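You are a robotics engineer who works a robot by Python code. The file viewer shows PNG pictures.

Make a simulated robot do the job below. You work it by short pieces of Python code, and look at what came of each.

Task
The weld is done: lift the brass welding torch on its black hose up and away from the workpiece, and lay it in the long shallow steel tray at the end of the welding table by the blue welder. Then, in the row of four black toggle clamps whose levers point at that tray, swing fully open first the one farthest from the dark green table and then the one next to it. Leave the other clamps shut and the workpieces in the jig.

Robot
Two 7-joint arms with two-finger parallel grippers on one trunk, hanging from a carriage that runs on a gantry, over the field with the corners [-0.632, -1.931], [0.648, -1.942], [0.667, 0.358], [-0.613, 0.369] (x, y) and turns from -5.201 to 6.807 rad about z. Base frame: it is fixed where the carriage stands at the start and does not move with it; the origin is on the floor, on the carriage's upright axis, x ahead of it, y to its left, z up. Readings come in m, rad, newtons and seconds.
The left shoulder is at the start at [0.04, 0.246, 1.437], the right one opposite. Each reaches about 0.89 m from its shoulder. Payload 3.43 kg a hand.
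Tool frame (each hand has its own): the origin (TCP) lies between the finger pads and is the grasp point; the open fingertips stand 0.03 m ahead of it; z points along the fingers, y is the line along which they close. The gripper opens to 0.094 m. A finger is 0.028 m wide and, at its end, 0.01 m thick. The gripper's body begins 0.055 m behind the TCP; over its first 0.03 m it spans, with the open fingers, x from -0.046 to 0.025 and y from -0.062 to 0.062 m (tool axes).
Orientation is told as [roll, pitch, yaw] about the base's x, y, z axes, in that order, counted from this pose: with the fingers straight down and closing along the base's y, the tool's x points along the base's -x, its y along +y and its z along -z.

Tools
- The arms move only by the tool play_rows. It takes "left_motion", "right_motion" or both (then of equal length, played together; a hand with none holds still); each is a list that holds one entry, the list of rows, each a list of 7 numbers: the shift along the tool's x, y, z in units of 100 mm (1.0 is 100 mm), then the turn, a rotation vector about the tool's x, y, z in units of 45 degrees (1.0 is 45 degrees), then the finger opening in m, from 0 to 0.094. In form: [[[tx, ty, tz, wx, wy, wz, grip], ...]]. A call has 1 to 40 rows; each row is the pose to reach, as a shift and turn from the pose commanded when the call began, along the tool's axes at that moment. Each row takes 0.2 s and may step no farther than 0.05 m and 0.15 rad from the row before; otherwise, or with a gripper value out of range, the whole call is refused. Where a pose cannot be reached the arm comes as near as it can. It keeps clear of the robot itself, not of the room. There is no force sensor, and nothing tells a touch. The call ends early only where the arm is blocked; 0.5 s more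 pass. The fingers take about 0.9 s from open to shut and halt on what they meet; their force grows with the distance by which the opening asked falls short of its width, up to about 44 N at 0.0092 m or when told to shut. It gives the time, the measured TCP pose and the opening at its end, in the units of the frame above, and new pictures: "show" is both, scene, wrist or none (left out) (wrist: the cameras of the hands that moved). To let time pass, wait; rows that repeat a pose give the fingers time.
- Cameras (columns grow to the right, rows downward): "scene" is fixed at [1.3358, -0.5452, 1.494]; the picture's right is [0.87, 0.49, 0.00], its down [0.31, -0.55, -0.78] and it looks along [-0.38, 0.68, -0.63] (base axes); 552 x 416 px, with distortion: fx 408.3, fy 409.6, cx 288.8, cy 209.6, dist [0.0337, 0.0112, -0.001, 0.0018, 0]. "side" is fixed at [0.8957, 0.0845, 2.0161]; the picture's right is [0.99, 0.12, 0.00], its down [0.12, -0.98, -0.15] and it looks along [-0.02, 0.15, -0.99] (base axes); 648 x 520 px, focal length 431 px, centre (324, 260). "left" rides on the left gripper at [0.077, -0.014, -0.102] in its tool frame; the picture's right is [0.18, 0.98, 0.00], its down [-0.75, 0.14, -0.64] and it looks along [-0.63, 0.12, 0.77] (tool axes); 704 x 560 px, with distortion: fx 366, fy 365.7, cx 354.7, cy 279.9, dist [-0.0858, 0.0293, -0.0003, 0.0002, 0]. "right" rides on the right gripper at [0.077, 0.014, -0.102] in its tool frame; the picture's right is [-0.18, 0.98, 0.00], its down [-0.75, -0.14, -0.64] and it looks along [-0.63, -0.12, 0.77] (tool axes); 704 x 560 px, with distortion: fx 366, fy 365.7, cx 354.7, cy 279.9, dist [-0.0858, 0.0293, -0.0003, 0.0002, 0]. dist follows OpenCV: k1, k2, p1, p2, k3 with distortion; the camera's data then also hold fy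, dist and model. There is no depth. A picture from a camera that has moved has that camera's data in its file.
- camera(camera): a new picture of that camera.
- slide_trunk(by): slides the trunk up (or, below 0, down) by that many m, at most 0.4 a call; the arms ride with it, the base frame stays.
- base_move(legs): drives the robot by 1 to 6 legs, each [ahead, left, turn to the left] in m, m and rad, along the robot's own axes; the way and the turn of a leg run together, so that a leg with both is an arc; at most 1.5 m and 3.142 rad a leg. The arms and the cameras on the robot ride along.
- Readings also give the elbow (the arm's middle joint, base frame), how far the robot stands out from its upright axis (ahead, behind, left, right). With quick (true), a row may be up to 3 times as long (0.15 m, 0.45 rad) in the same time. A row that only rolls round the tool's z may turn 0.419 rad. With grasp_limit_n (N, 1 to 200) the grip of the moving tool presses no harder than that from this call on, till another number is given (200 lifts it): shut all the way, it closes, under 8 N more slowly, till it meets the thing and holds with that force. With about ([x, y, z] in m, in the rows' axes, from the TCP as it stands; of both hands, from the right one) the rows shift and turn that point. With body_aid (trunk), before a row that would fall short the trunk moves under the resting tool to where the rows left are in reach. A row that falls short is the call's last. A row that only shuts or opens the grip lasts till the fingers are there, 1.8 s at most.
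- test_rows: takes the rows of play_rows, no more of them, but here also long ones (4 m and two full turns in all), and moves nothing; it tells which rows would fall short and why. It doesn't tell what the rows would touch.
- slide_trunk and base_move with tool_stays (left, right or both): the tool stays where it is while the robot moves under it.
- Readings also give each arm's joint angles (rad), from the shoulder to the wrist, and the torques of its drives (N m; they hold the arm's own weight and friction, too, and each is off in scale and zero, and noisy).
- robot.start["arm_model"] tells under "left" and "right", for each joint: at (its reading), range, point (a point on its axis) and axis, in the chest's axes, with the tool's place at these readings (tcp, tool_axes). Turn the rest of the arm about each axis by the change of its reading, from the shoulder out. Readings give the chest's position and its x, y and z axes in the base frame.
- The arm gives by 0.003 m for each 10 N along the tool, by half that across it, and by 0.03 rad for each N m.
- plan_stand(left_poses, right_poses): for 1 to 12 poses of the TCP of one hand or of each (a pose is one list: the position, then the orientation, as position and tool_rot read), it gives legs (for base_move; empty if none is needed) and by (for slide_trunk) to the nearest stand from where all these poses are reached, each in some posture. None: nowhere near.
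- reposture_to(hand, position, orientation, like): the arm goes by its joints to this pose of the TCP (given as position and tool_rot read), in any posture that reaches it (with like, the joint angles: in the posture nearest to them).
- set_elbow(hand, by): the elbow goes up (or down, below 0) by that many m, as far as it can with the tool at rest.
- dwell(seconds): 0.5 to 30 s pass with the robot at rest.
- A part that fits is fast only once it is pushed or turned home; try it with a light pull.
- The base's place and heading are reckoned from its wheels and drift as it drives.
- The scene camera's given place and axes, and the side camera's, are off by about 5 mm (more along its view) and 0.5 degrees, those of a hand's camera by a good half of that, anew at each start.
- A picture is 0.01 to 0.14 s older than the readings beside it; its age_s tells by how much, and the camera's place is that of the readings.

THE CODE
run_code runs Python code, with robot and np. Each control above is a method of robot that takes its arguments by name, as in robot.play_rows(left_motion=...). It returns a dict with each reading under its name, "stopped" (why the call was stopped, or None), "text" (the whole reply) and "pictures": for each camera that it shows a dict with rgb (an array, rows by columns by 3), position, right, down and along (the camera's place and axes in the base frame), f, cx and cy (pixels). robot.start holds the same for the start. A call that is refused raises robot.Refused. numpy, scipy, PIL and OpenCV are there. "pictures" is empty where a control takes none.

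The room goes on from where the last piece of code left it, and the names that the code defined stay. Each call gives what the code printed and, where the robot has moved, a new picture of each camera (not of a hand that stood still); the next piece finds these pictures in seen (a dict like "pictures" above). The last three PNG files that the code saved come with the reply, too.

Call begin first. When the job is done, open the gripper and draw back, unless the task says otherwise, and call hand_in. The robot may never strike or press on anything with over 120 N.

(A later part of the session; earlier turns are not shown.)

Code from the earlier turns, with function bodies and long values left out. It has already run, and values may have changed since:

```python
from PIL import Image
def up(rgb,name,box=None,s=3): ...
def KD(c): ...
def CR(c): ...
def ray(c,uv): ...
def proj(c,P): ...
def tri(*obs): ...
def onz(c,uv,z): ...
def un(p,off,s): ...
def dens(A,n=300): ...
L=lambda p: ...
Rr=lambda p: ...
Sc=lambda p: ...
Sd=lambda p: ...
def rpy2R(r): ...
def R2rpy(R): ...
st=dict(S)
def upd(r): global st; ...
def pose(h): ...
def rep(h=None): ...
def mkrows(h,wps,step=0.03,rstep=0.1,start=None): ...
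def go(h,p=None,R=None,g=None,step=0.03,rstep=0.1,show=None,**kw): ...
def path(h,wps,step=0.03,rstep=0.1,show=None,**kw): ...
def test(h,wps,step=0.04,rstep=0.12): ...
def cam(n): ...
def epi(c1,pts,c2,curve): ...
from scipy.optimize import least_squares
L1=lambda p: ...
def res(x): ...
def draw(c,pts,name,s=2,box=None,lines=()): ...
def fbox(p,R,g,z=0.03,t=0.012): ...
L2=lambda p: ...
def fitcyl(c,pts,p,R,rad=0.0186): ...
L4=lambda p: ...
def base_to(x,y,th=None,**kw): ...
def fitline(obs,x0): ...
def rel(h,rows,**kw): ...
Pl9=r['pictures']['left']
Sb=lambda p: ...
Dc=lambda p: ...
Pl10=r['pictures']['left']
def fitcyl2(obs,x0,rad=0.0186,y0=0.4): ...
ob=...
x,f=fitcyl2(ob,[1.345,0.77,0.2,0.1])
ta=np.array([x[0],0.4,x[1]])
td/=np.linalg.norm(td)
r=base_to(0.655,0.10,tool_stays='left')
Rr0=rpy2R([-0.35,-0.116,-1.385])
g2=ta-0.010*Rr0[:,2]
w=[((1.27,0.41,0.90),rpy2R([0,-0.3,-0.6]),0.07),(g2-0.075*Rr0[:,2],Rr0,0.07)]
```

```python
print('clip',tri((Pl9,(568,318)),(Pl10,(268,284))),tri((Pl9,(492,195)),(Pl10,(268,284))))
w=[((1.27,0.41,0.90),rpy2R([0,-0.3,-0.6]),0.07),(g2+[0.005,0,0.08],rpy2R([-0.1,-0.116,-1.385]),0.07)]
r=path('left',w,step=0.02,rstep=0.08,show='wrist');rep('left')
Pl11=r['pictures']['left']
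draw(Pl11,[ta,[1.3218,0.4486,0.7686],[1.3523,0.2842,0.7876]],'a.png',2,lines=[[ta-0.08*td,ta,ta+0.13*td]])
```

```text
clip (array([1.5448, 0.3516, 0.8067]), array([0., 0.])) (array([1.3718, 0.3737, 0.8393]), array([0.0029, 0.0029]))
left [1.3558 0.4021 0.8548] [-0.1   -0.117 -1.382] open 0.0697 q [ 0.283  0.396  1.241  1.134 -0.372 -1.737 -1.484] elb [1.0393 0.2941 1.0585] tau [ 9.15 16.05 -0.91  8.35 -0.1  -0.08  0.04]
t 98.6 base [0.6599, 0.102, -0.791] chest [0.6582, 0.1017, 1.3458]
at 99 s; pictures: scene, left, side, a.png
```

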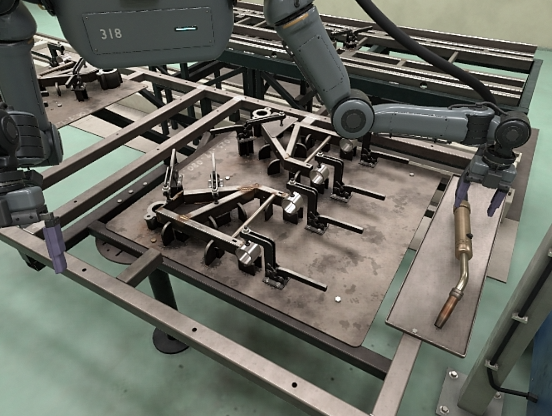

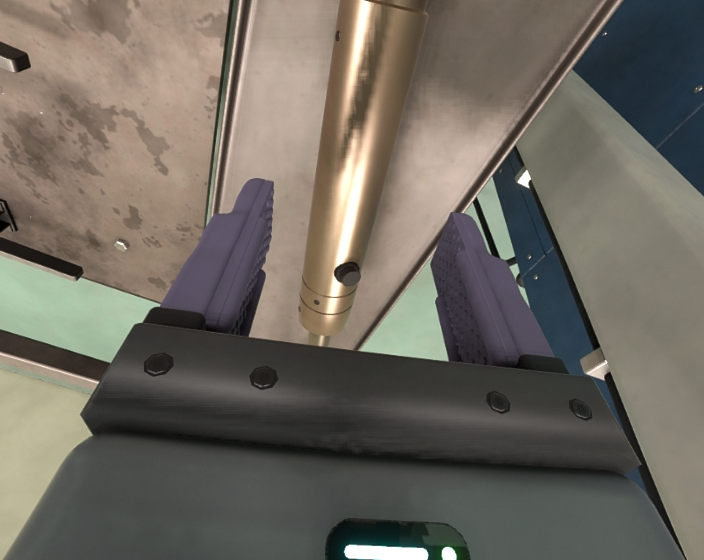

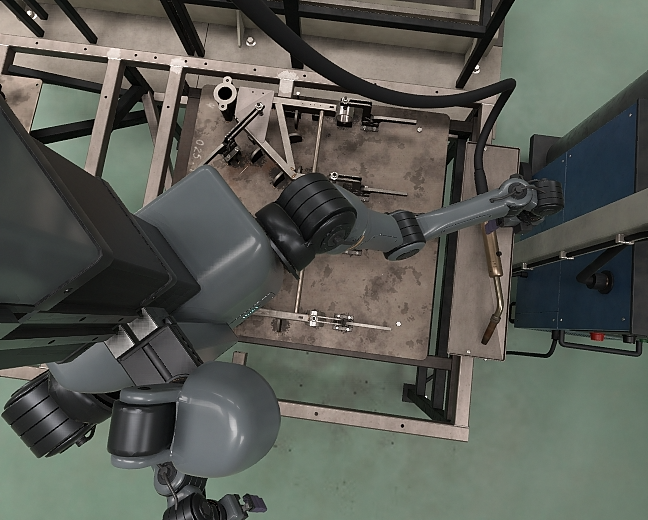

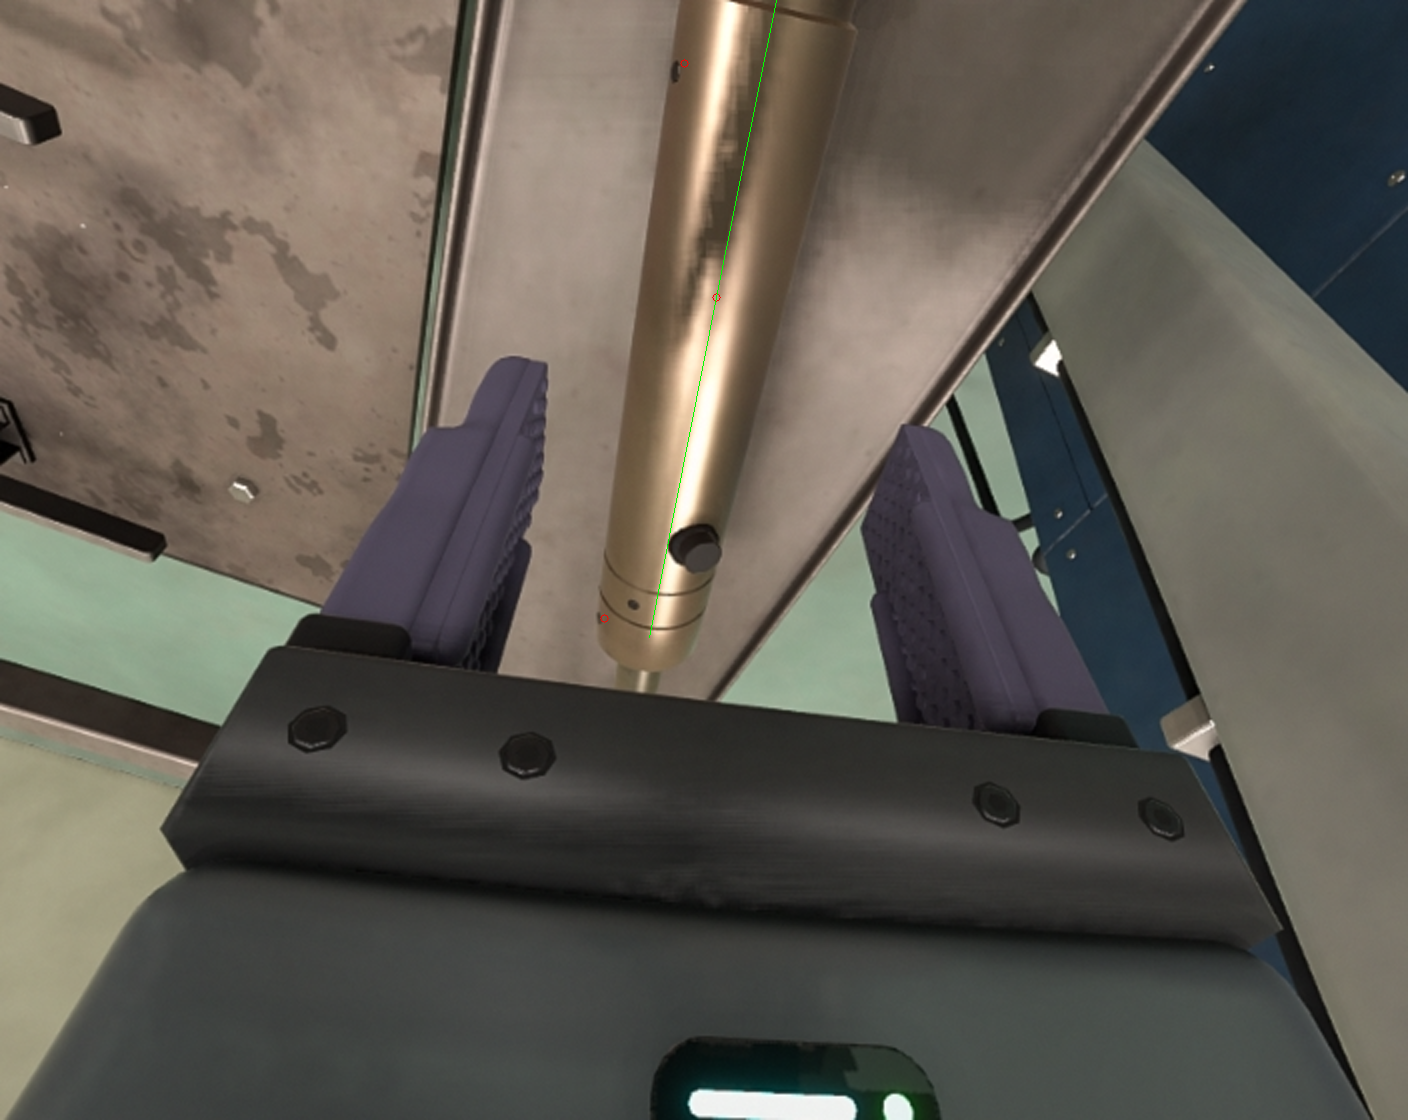

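```python
g2=ta-0.009*Rr0[:,2]-0.002*Rr0[:,1]
r=path('left',[(g2-0.045*Rr0[:,2],Rr0,0.062),(g2,Rr0,0.062)],step=0.012,rstep=0.06,show='wrist');rep('left')
a=r['pictures']['left']['rgb']
r=rel('left',[[0,0,0,0,0,0,0.0]],show='wrist');rep('left')
Image.fromarray(np.hstack([a,r['pictures']['left']['rgb']])).save('a.png')
```

```text
left [1.3501 0.4018 0.7748] [-0.344 -0.114 -1.383] open 0.0619 q [ 0.419  0.723  1.016  0.309 -0.209 -1.484 -1.571] elb [1.1134 0.3397 1.1382] tau [ 8.75 16.63  0.94  7.53 -0.2  -0.42  0.19]
t 100.9 base [0.6599, 0.102, -0.791] chest [0.6585, 0.1019, 1.3458]
left [1.3481 0.4014 0.7754] [-0.341 -0.116 -1.386] open 0.0395 q [ 0.403  0.709  1.026  0.339 -0.229 -1.492 -1.555] elb [1.1076 0.3379 1.128 ] tau [10.83 19.51  0.62  8.34 -0.15 -0.78  0.03]
t 102.6 base [0.6599, 0.102, -0.791] chest [0.6581, 0.1017, 1.3458]
at 103 s; pictures: scene, left, side, a.png
```

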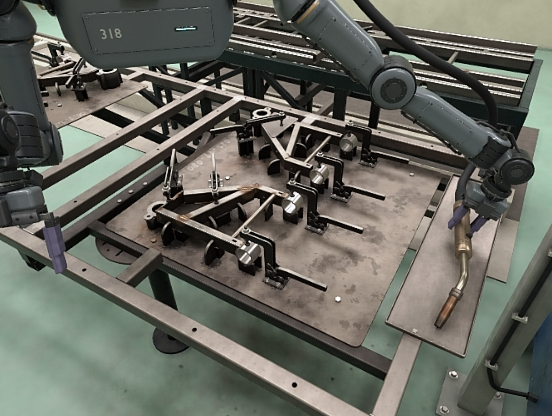

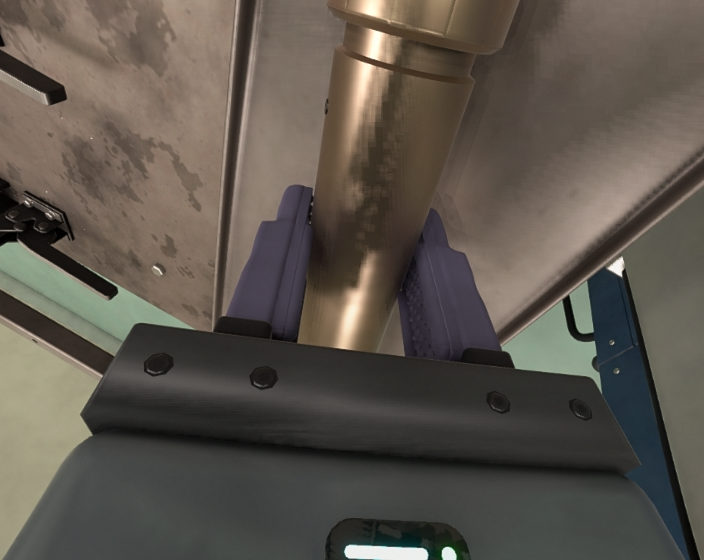

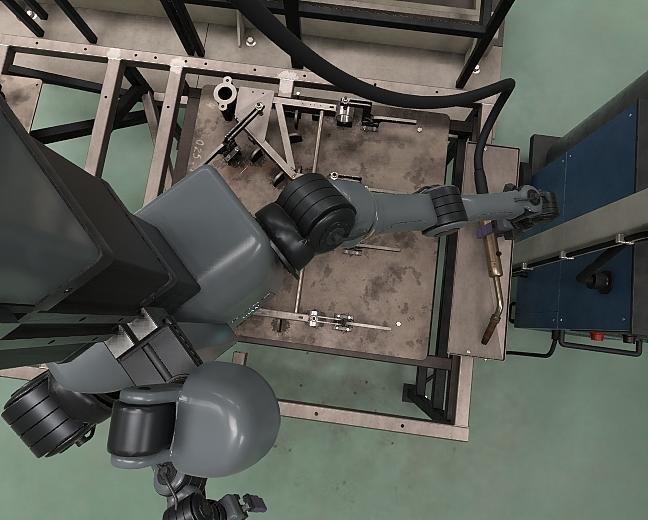

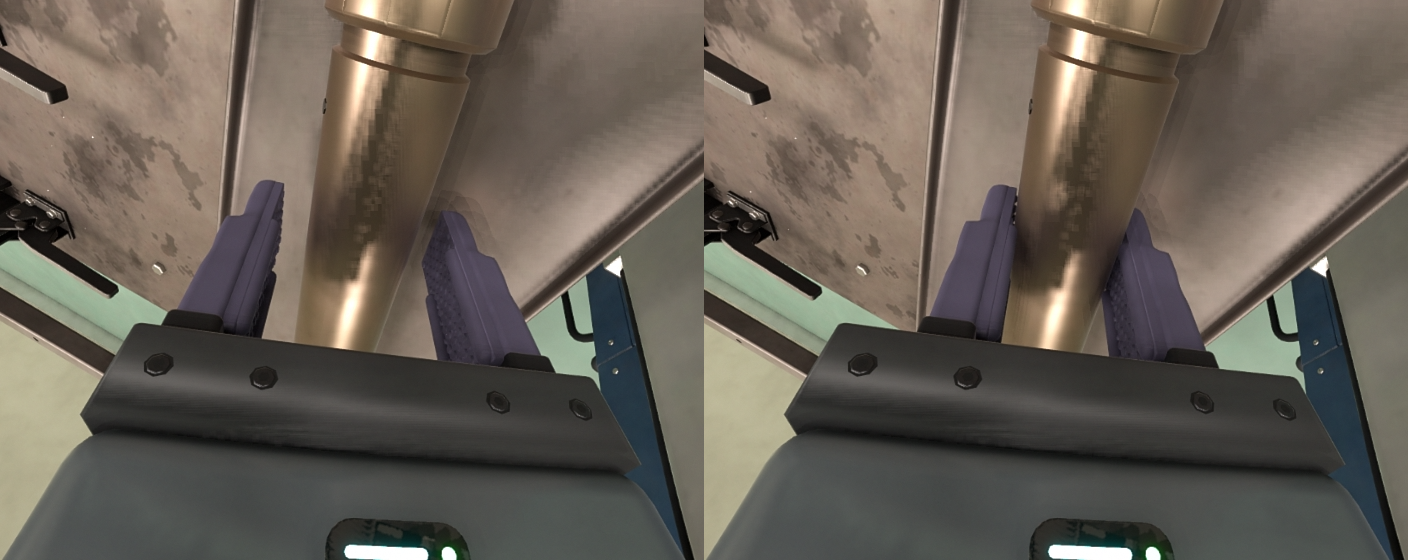

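```python
def tp(A,rpy):
    R=rpy2R(rpy);return (np.array(A)-0.009*R[:,2],R,0.0)
A1=np.array([1.346,0.405,0.787])
w=[tp(ta+[-0.002,0,0.02],[-0.35,-0.116,-1.385]),tp(A1+[0,0,0.003],[0.2,-0.125,-1.58]),tp(A1,[0.75,-0.11,-1.72])]
test('left',w)
r=path('left',w,step=0.008,rstep=0.06,show='wrist');rep('left')
sc=cam('scene');sd=cam('side')
up(sc['rgb'],'b.png',(360,80,552,380),4)
up(sd['rgb'],'c.png',(400,40,620,380),3)
```

```text
every row is in reach
left [1.3419 0.4072 0.7925] [ 0.736 -0.114 -1.713] open 0.0379 q [ 0.145  0.099  1.574  1.293 -0.787 -0.834 -1.745] elb [0.9404 0.26   1.0148] tau [ 7.52 17.36 -1.83 14.43 -1.51  2.67 -0.41]
t 108.3 base [0.6599, 0.102, -0.791] chest [0.6574, 0.1003, 1.3459]
at 109 s; pictures: scene, left, side, b.png, c.png
```

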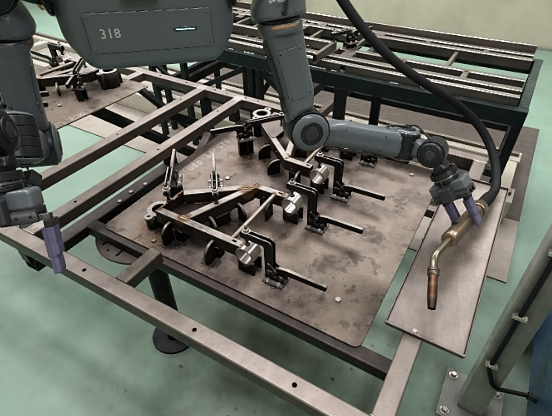

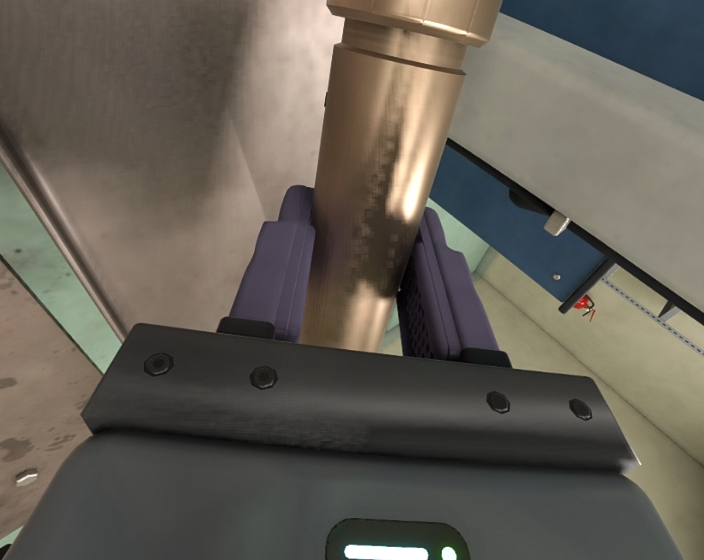

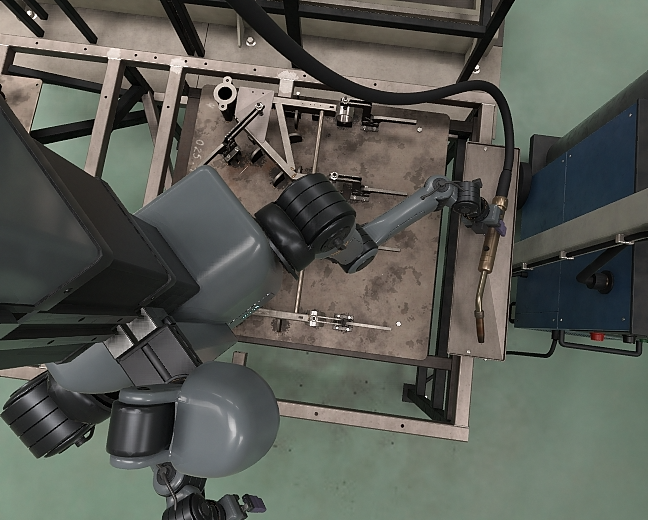

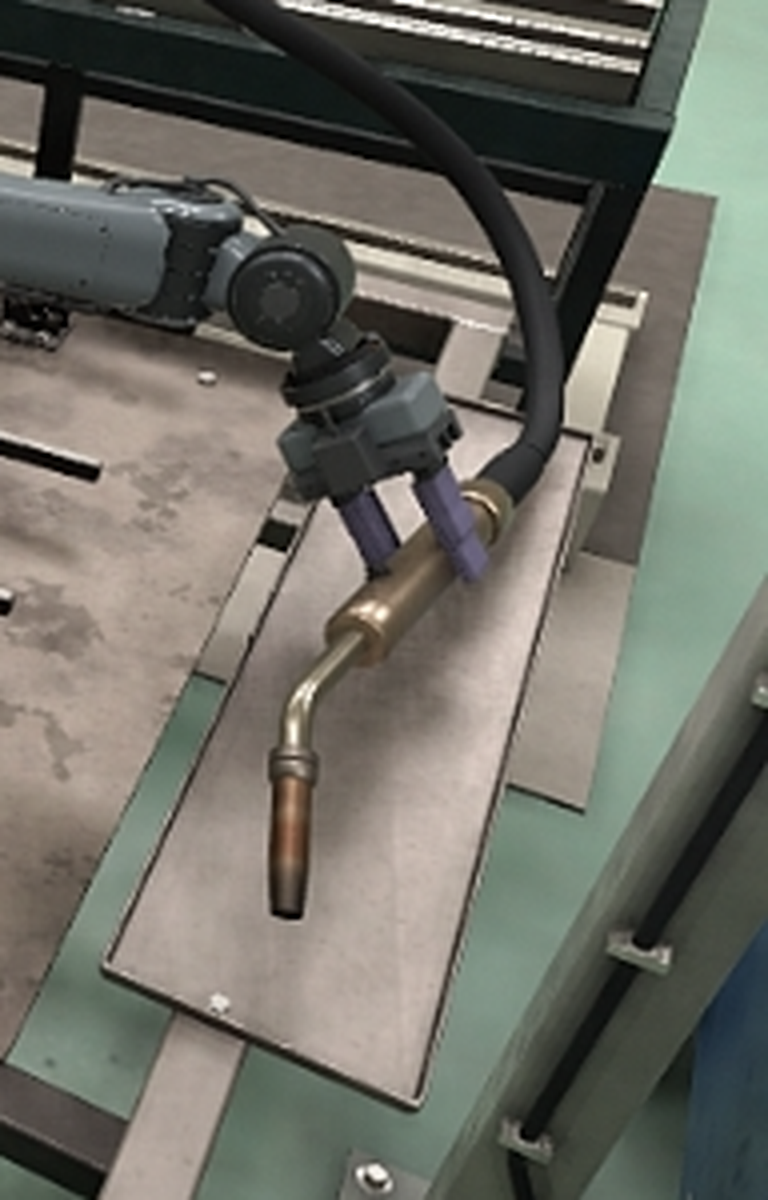

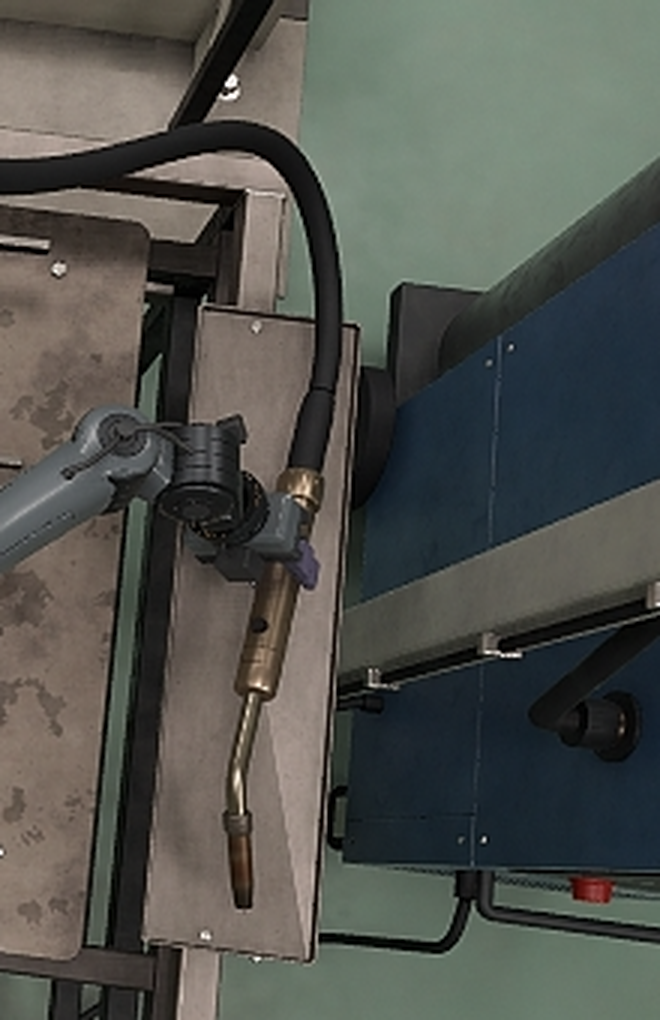

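```python
rp=[0.85,-0.10,-1.65]
r=path('left',[tp([1.356,0.41,0.772],rp)],step=0.005,rstep=0.04);rep('left')
p,R=pose('left')
for i in range(4):
    d=R.T@np.array([0,0,-0.004])*10
    r=rel('left',[list(d)+[0,0,0,0.0]],show='wrist');print(st['left_position'],st['left_joint torques'])
    if st['left_joint torques'][3]<9.8: break
sc=cam('scene');up(sc['rgb'],'b.png',(360,80,552,380),4)
```

```text
left [1.3494 0.4115 0.7786] [ 0.855 -0.092 -1.66 ] open 0.0379 q [ 0.145  0.079  1.587  1.232 -0.71  -0.644 -1.826] elb [0.9338 0.2534 1.0156] tau [ 6.2  17.7  -1.51 14.3  -1.61  2.71 -0.15]
t 110.0 base [0.6599, 0.102, -0.791] chest [0.6573, 0.1001, 1.3459]
[1.3501, 0.4116, 0.7759] [6.35, 15.49, -1.37, 12.6, -1.17, 2.6, 0.08]
[1.3515, 0.4116, 0.7712] [6.55, 15.0, -0.49, 12.34, -1.04, 1.96, 0.38]
[1.3514, 0.4116, 0.7681] [5.79, 14.39, -0.11, 11.72, -1.07, 1.78, 0.56]
[1.3507, 0.4123, 0.7675] [3.84, 12.18, 0.19, 8.45, -0.44, 0.85, 0.58]
at 112 s; pictures: scene, left, side, b.png
```

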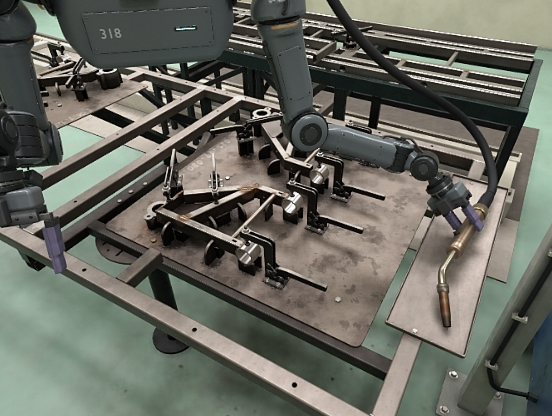

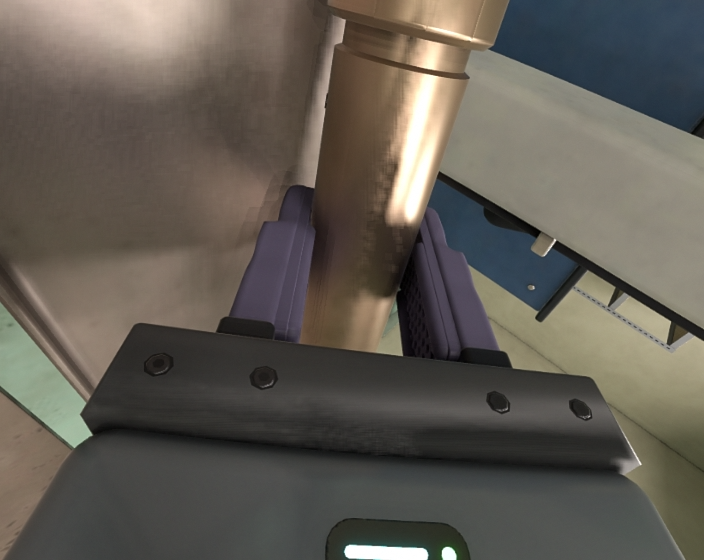

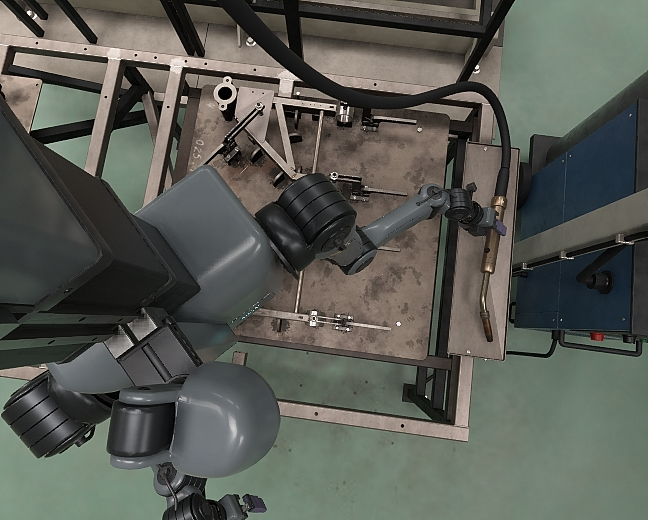

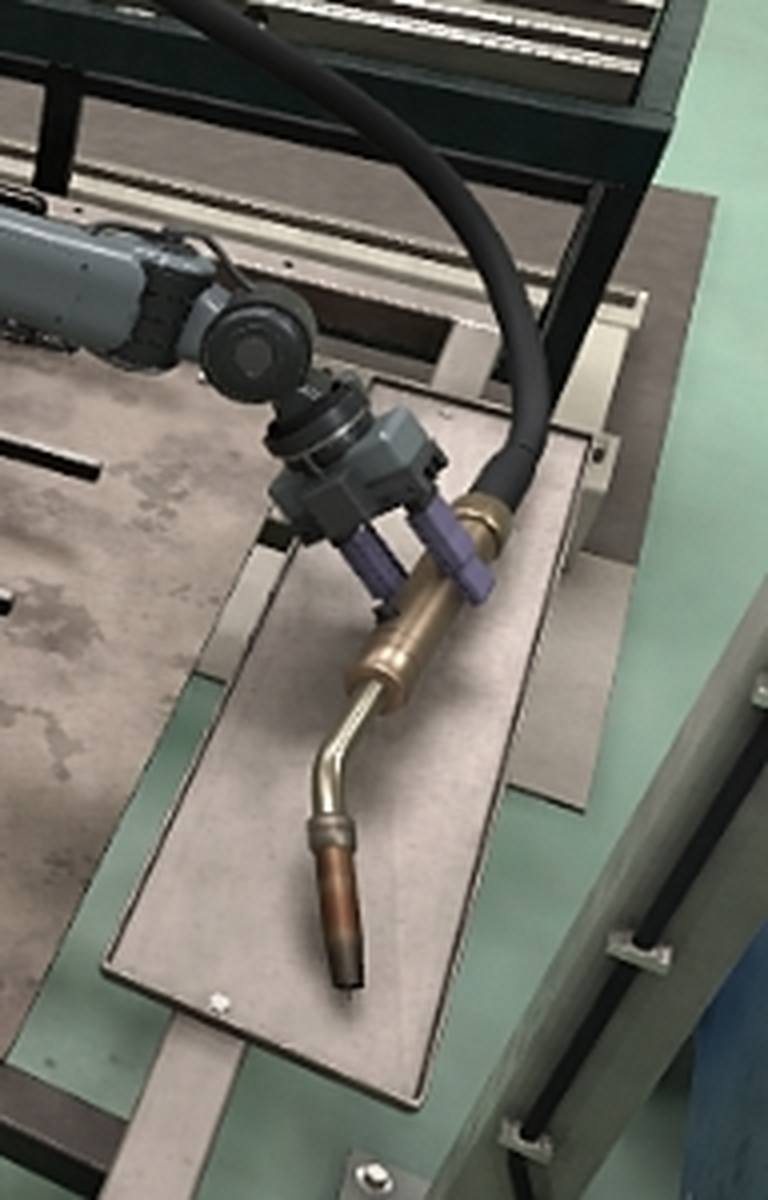

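```python
p,R=pose('left')
rows=[]
for g in (0.030,0.036,0.042,0.048,0.054,0.060,0.066):
    d=np.array([0,max(0,g-0.038)/2,0])+R.T@np.array([0,0,0.003])
    rows.append(list(d*10)+[0,0,0,g])
r=rel('left',rows,show='wrist');rep('left')
a=r['pictures']['left']['rgb'];s1=cam('scene')['rgb']
p,R=pose('left')
r=rel('left',[list(R.T@np.array([-0.004*i,0,0.0])*10)+[0,0,0,0.066] for i in range(1,10)],show='wrist');rep('left')
sc=cam('scene')
Image.fromarray(np.hstack([a,r['pictures']['left']['rgb']])).save('a.png')
up(np.hstack([s1[80:380,360:552],sc['rgb'][80:380,360:552]]),'b.png',None,3.5)
```

```text
left [1.3612 0.4121 0.7782] [ 0.851 -0.094 -1.653] open 0.0666 q [ 0.162  0.099  1.58   1.197 -0.679 -0.644 -1.848] elb [0.9426 0.2559 1.0189] tau [ 4.79 11.2  -1.13  7.65 -0.41  0.94  0.05]
t 114.3 base [0.6599, 0.102, -0.791] chest [0.6584, 0.1007, 1.3456]
left [1.3261 0.4123 0.7784] [ 0.86  -0.096 -1.652] open 0.0658 q [ 0.136  0.019  1.635  1.297 -0.761 -0.646 -1.819] elb [0.9181 0.2415 1.0113] tau [ 2.41  7.76 -0.71  6.53 -0.47  0.01  0.11]
t 116.5 base [0.6599, 0.102, -0.791] chest [0.6588, 0.1018, 1.3469]
at 116 s; pictures: scene, left, side, a.png, b.png
```

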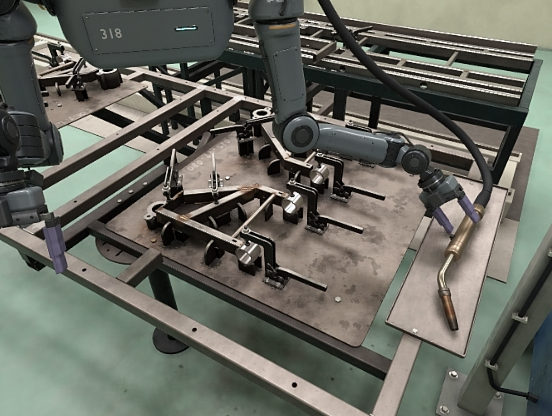

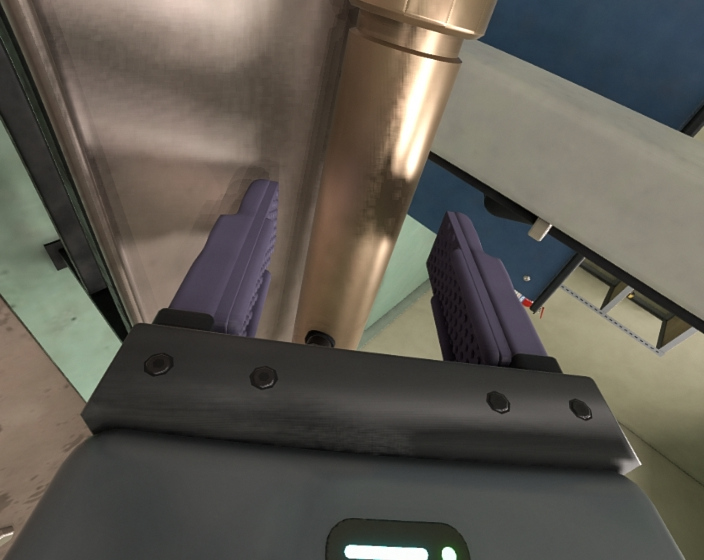

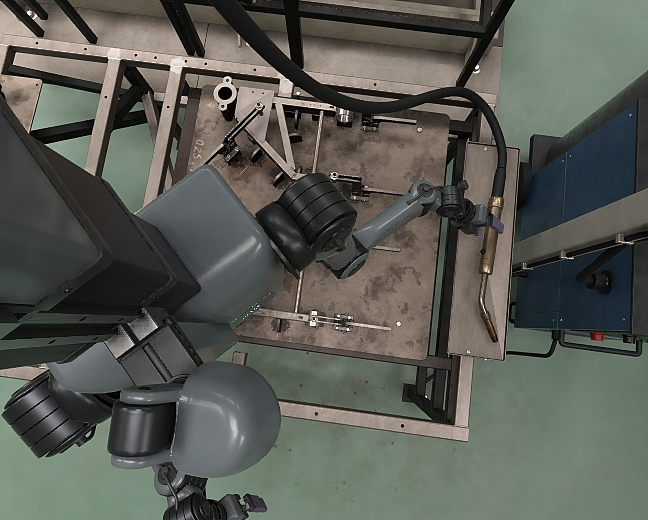

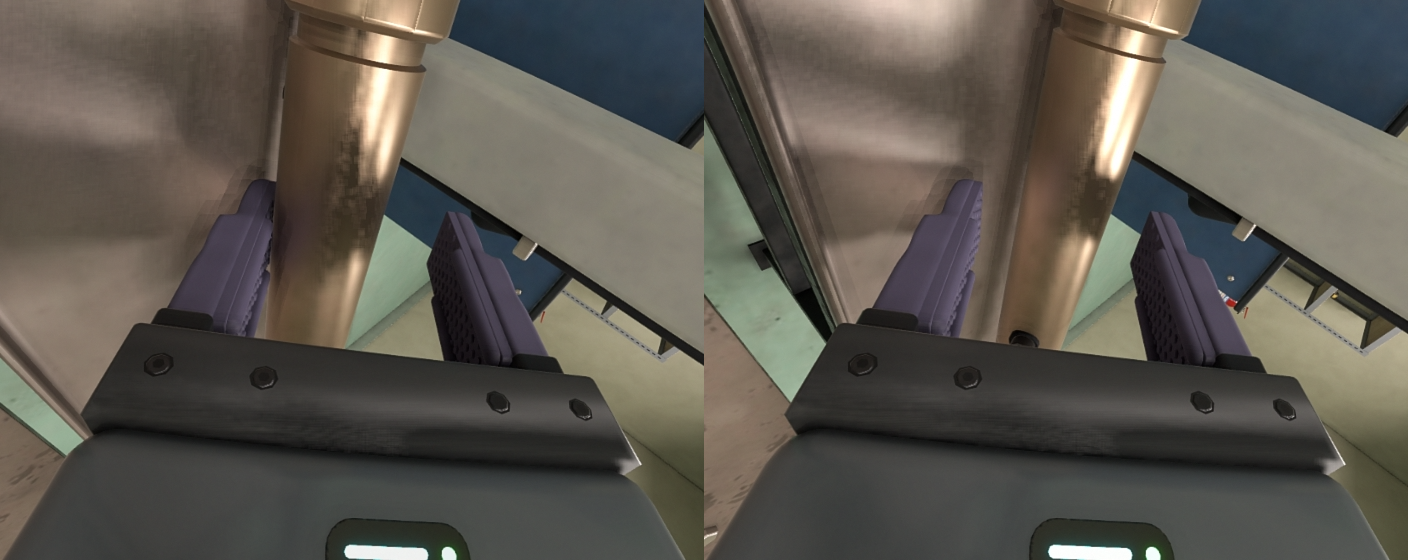

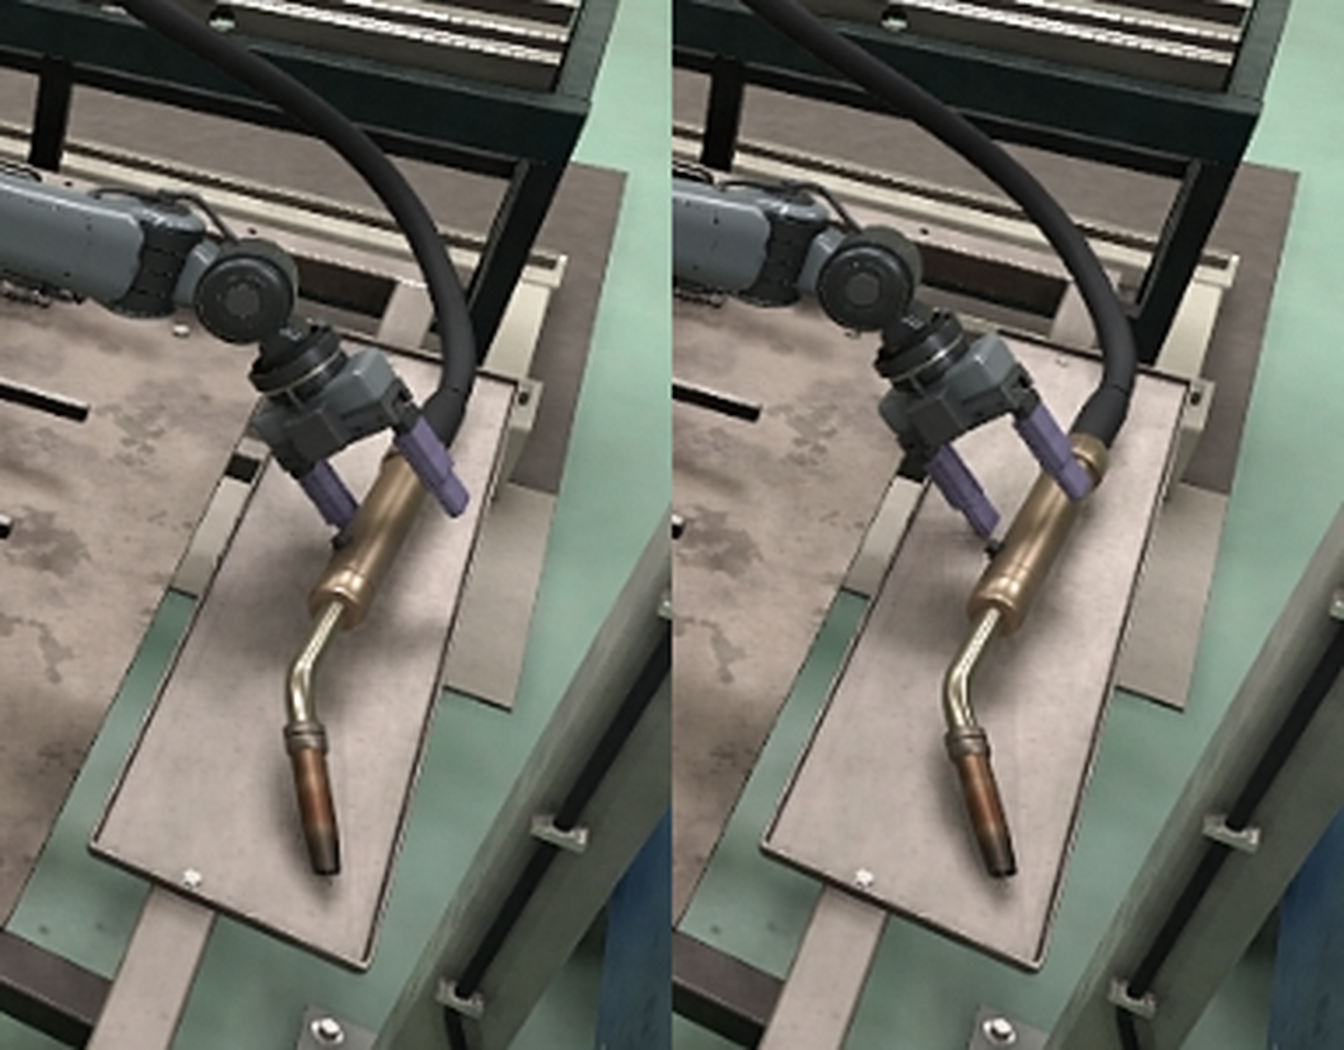

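```python
p,R=pose('left')
r=path('left',[(p+[-0.025,0,0.04],R,0.066),(p+[-0.05,0,0.09],R,0.08)],step=0.015,show='wrist');Pl12=r['pictures']['left']
w=[((1.21,0.40,0.86),rpy2R([0,-0.65,0.0]),0.094)]
test('left',w)
r=path('left',w,step=0.025,rstep=0.09,show='wrist');rep('left')
Pl13=r['pictures']['left'];up(Pl13['rgb'],'a.png',(0,0,704,400),2);up(Pl12['rgb'],'b.png',(0,0,704,400),2)
```

```text
every row is in reach
left [1.2095 0.3993 0.8598] [-0.009 -0.653  0.006] open 0.0945 q [ 0.581 -0.206  2.129  1.939 -0.848 -1.222 -0.565] elb [0.9516 0.0935 1.053 ] tau [ 6.23  3.86 -3.98  8.21 -0.48  0.61  0.04]
t 123.2 base [0.6599, 0.102, -0.791] chest [0.6575, 0.1011, 1.3461]
at 123 s; pictures: scene, left, side, a.png, b.png
```

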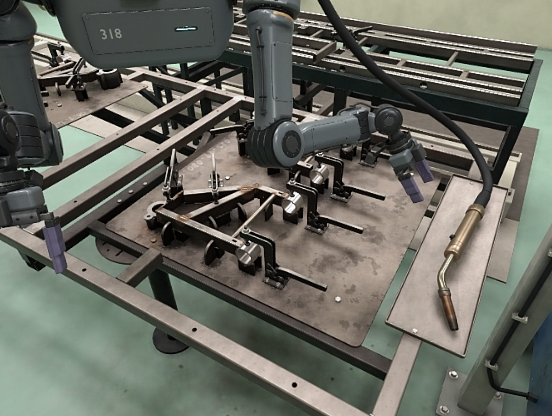

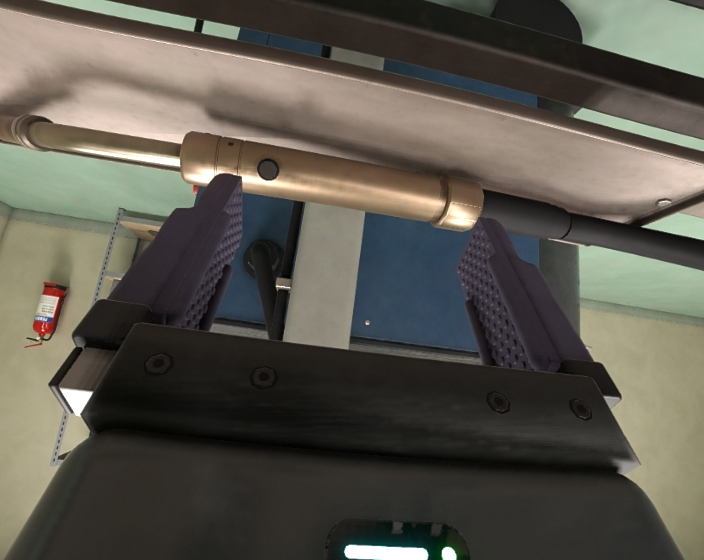

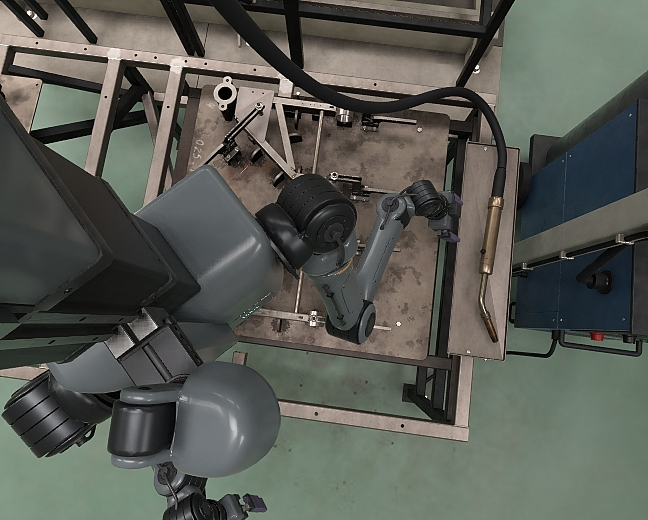

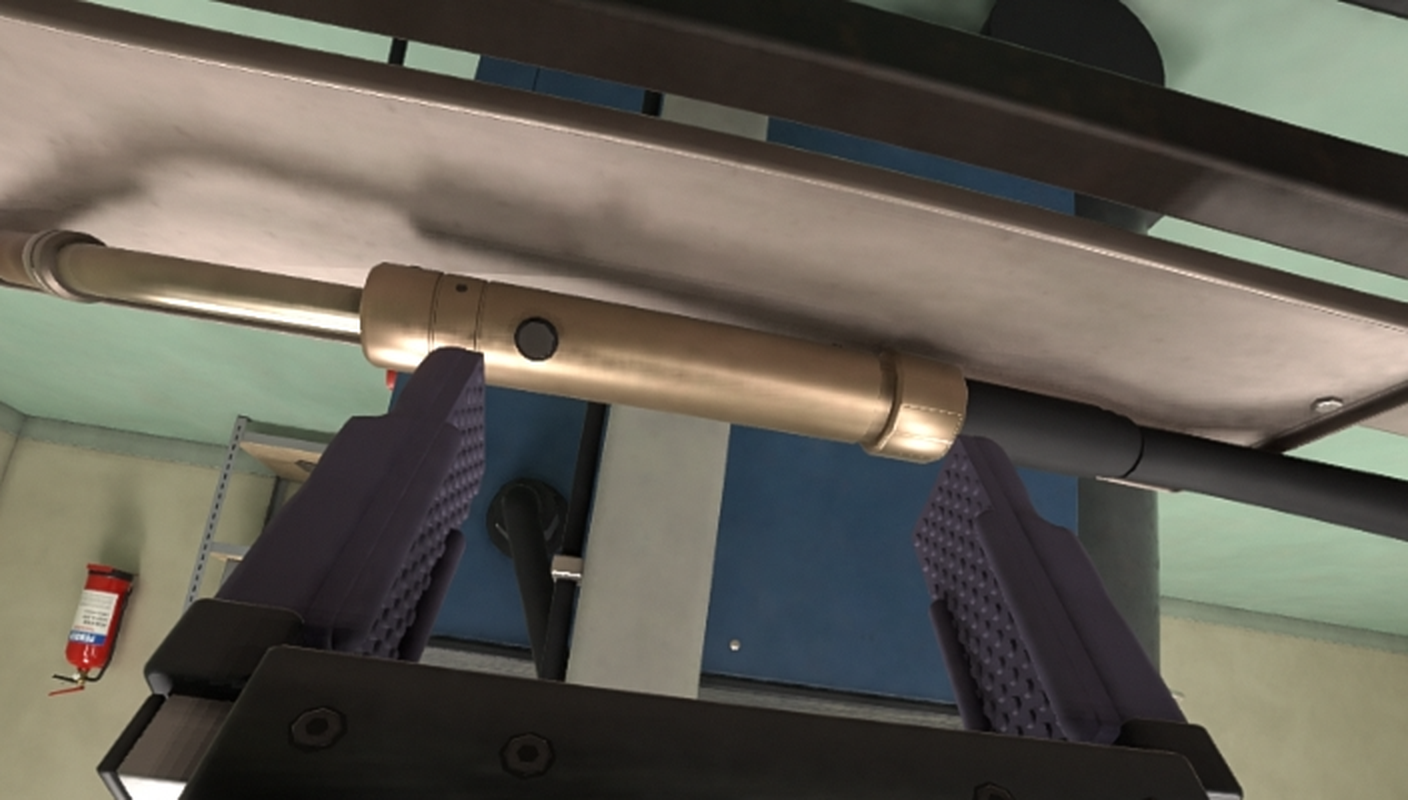

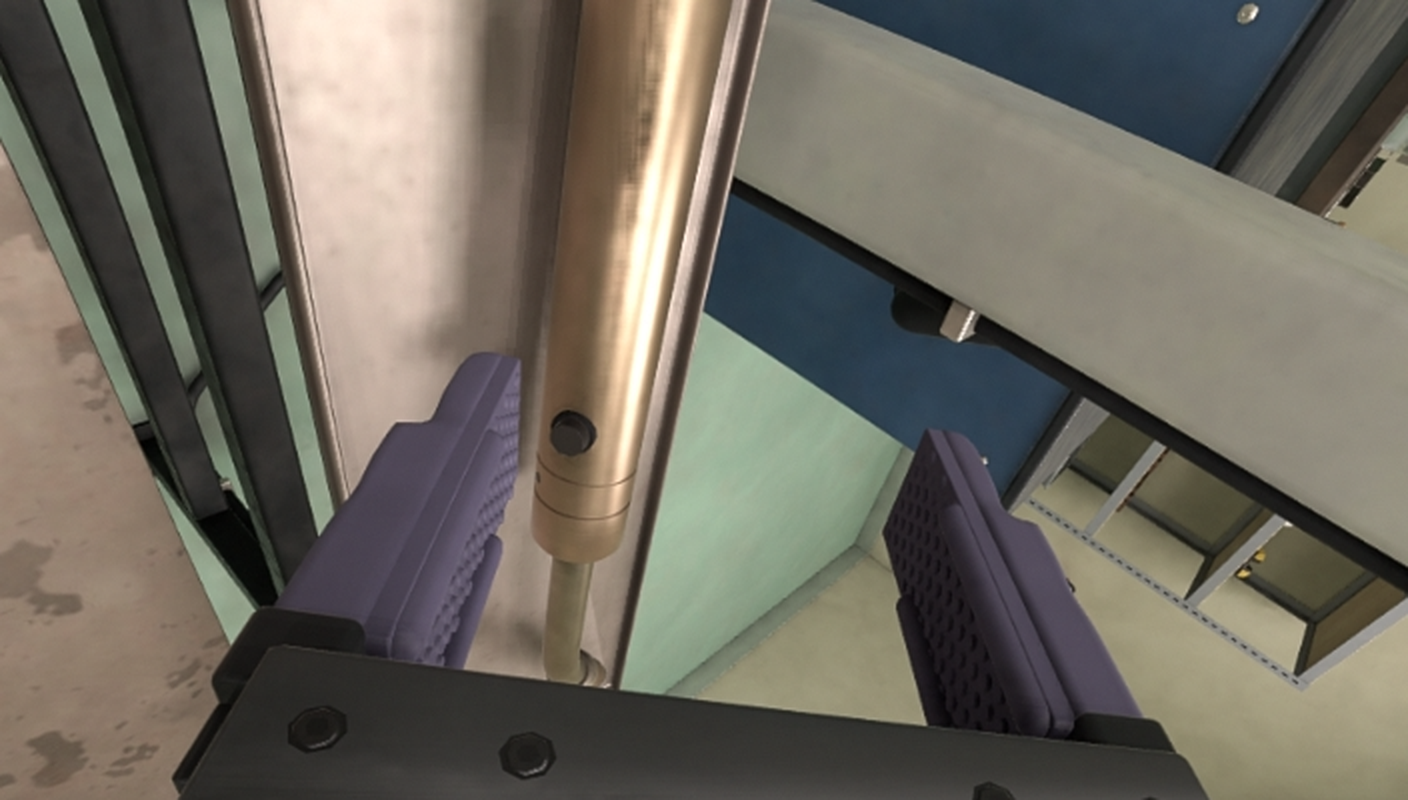

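```python
w=[((1.17,0.30,0.92),rpy2R([0,-0.3,0.0]),0.094),((1.13,0.20,0.93),rpy2R([0,0.0,0.0]),0.094)]
test('left',w)
r=path('left',w,step=0.03,rstep=0.09);rep('left')
r=upd(robot.slide_trunk(by=0.06))
r=base_to(0.60,-0.06,0.0,tool_stays='left');rep()
```

```text
every row is in reach
left [1.1272 0.2033 0.9291] [ 0.003  0.005 -0.008] open 0.0945 q [ 1.529 -0.305  2.119  2.224  1.131 -0.358 -2.637] elb [ 1.0388 -0.0429  1.3167] tau [16.3   0.25 -6.2   2.5   0.05  0.16  0.09]
t 128.1 base [0.6599, 0.102, -0.791] chest [0.6573, 0.1011, 1.3465]
left [1.1291 0.1983 0.9906] [ 0.008  0.004 -0.008] open 0.0945 q [ 1.784 -0.419  2.482  1.518  0.752  0.239 -2.683] elb [0.9563 0.0693 1.4495] tau [23.17  0.43 -5.69 -2.79  0.14  0.16  0.11]
right [ 1.002  -0.3093  1.0887] [ 0.001 -0.497 -0.003] open 0.0939 q [-0.197  0.161 -0.122  2.412  0.319 -1.71  -0.12 ] elb [ 0.6058 -0.3523  1.072 ] tau [ 7.06  1.7   0.92  8.37 -0.15  0.34  0.11]
t 139.9 base [0.6024, -0.0596, -0.003] chest [0.6015, -0.0574, 1.4059]
at 140 s; pictures: scene, right, left, side
```

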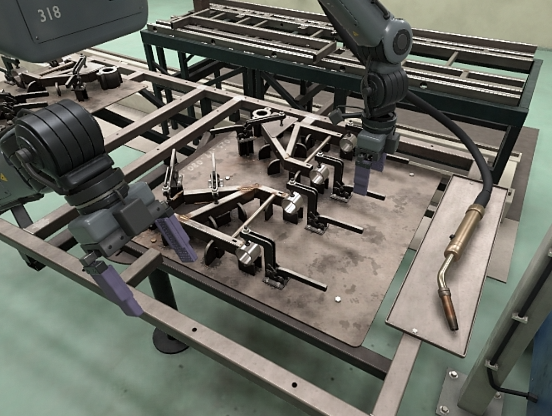

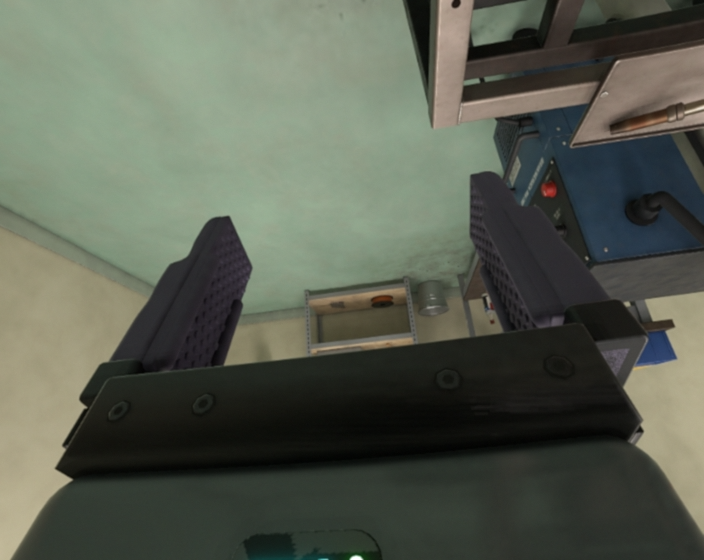

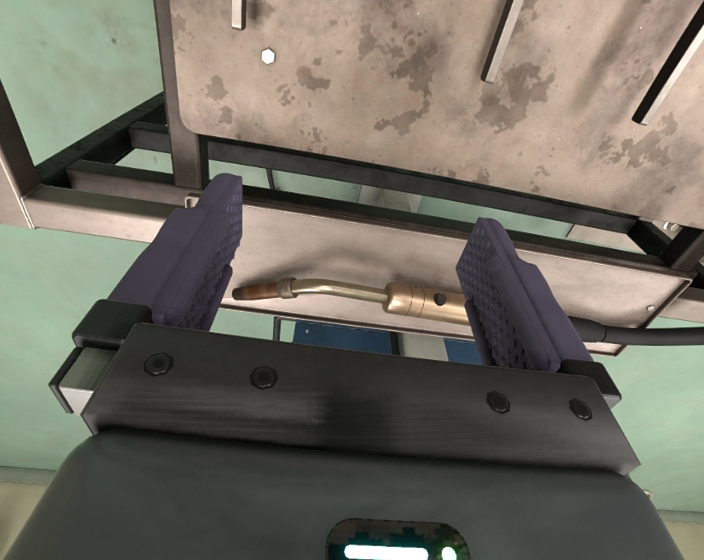

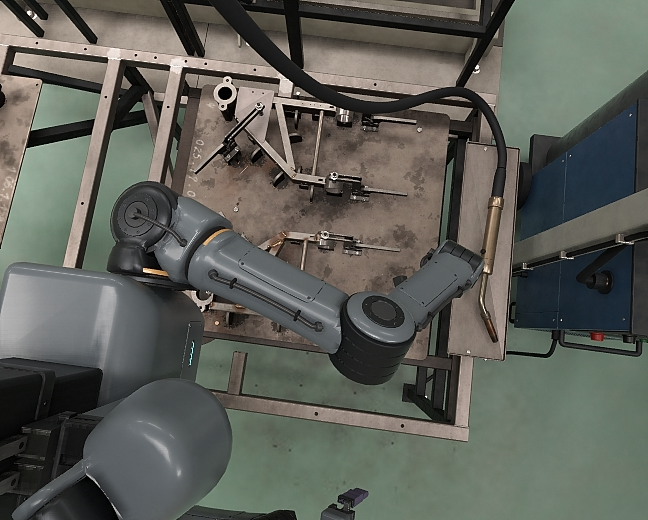

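```python
w=[((1.0,-0.15,0.93),rpy2R([0,-0.6,0.9]),0.094),((0.99,-0.04,0.80),rpy2R([0,-0.65,1.5]),0.094)]
test('right',w)
r=path('right',w,step=0.025,rstep=0.09,show='wrist');rep('right')
Pr4=r['pictures']['right']
up(np.ascontiguousarray(Pr4['rgb'][:380][::-1,::-1]),'a.png',None,2)
```

```text
right hand would fall short: row 4, 5, 6, 7, 8, 9, 10, 11, 12, 13, 14 (row 4: the arm would meet the robot's body; short by 0.009 m and 0.035 rad; another posture of the arm reaches the last pose; with body_aid the robot looks for a place from which the rows are in reach)
right [ 1.0006 -0.2354  1.0177] [ 0.01  -0.544  0.402] open 0.0939 q [-0.204 -0.19  -0.216  2.229  1.117 -1.494 -1.428] elb [ 0.6043 -0.2341  1.0774] tau [ 7.29 -2.31 -2.48  8.18 -0.71 -0.09  0.21]
t 142.6 base [0.6024, -0.0596, -0.003] chest [0.6015, -0.0574, 1.4062]
at 143 s; pictures: scene, right, side, a.png
```

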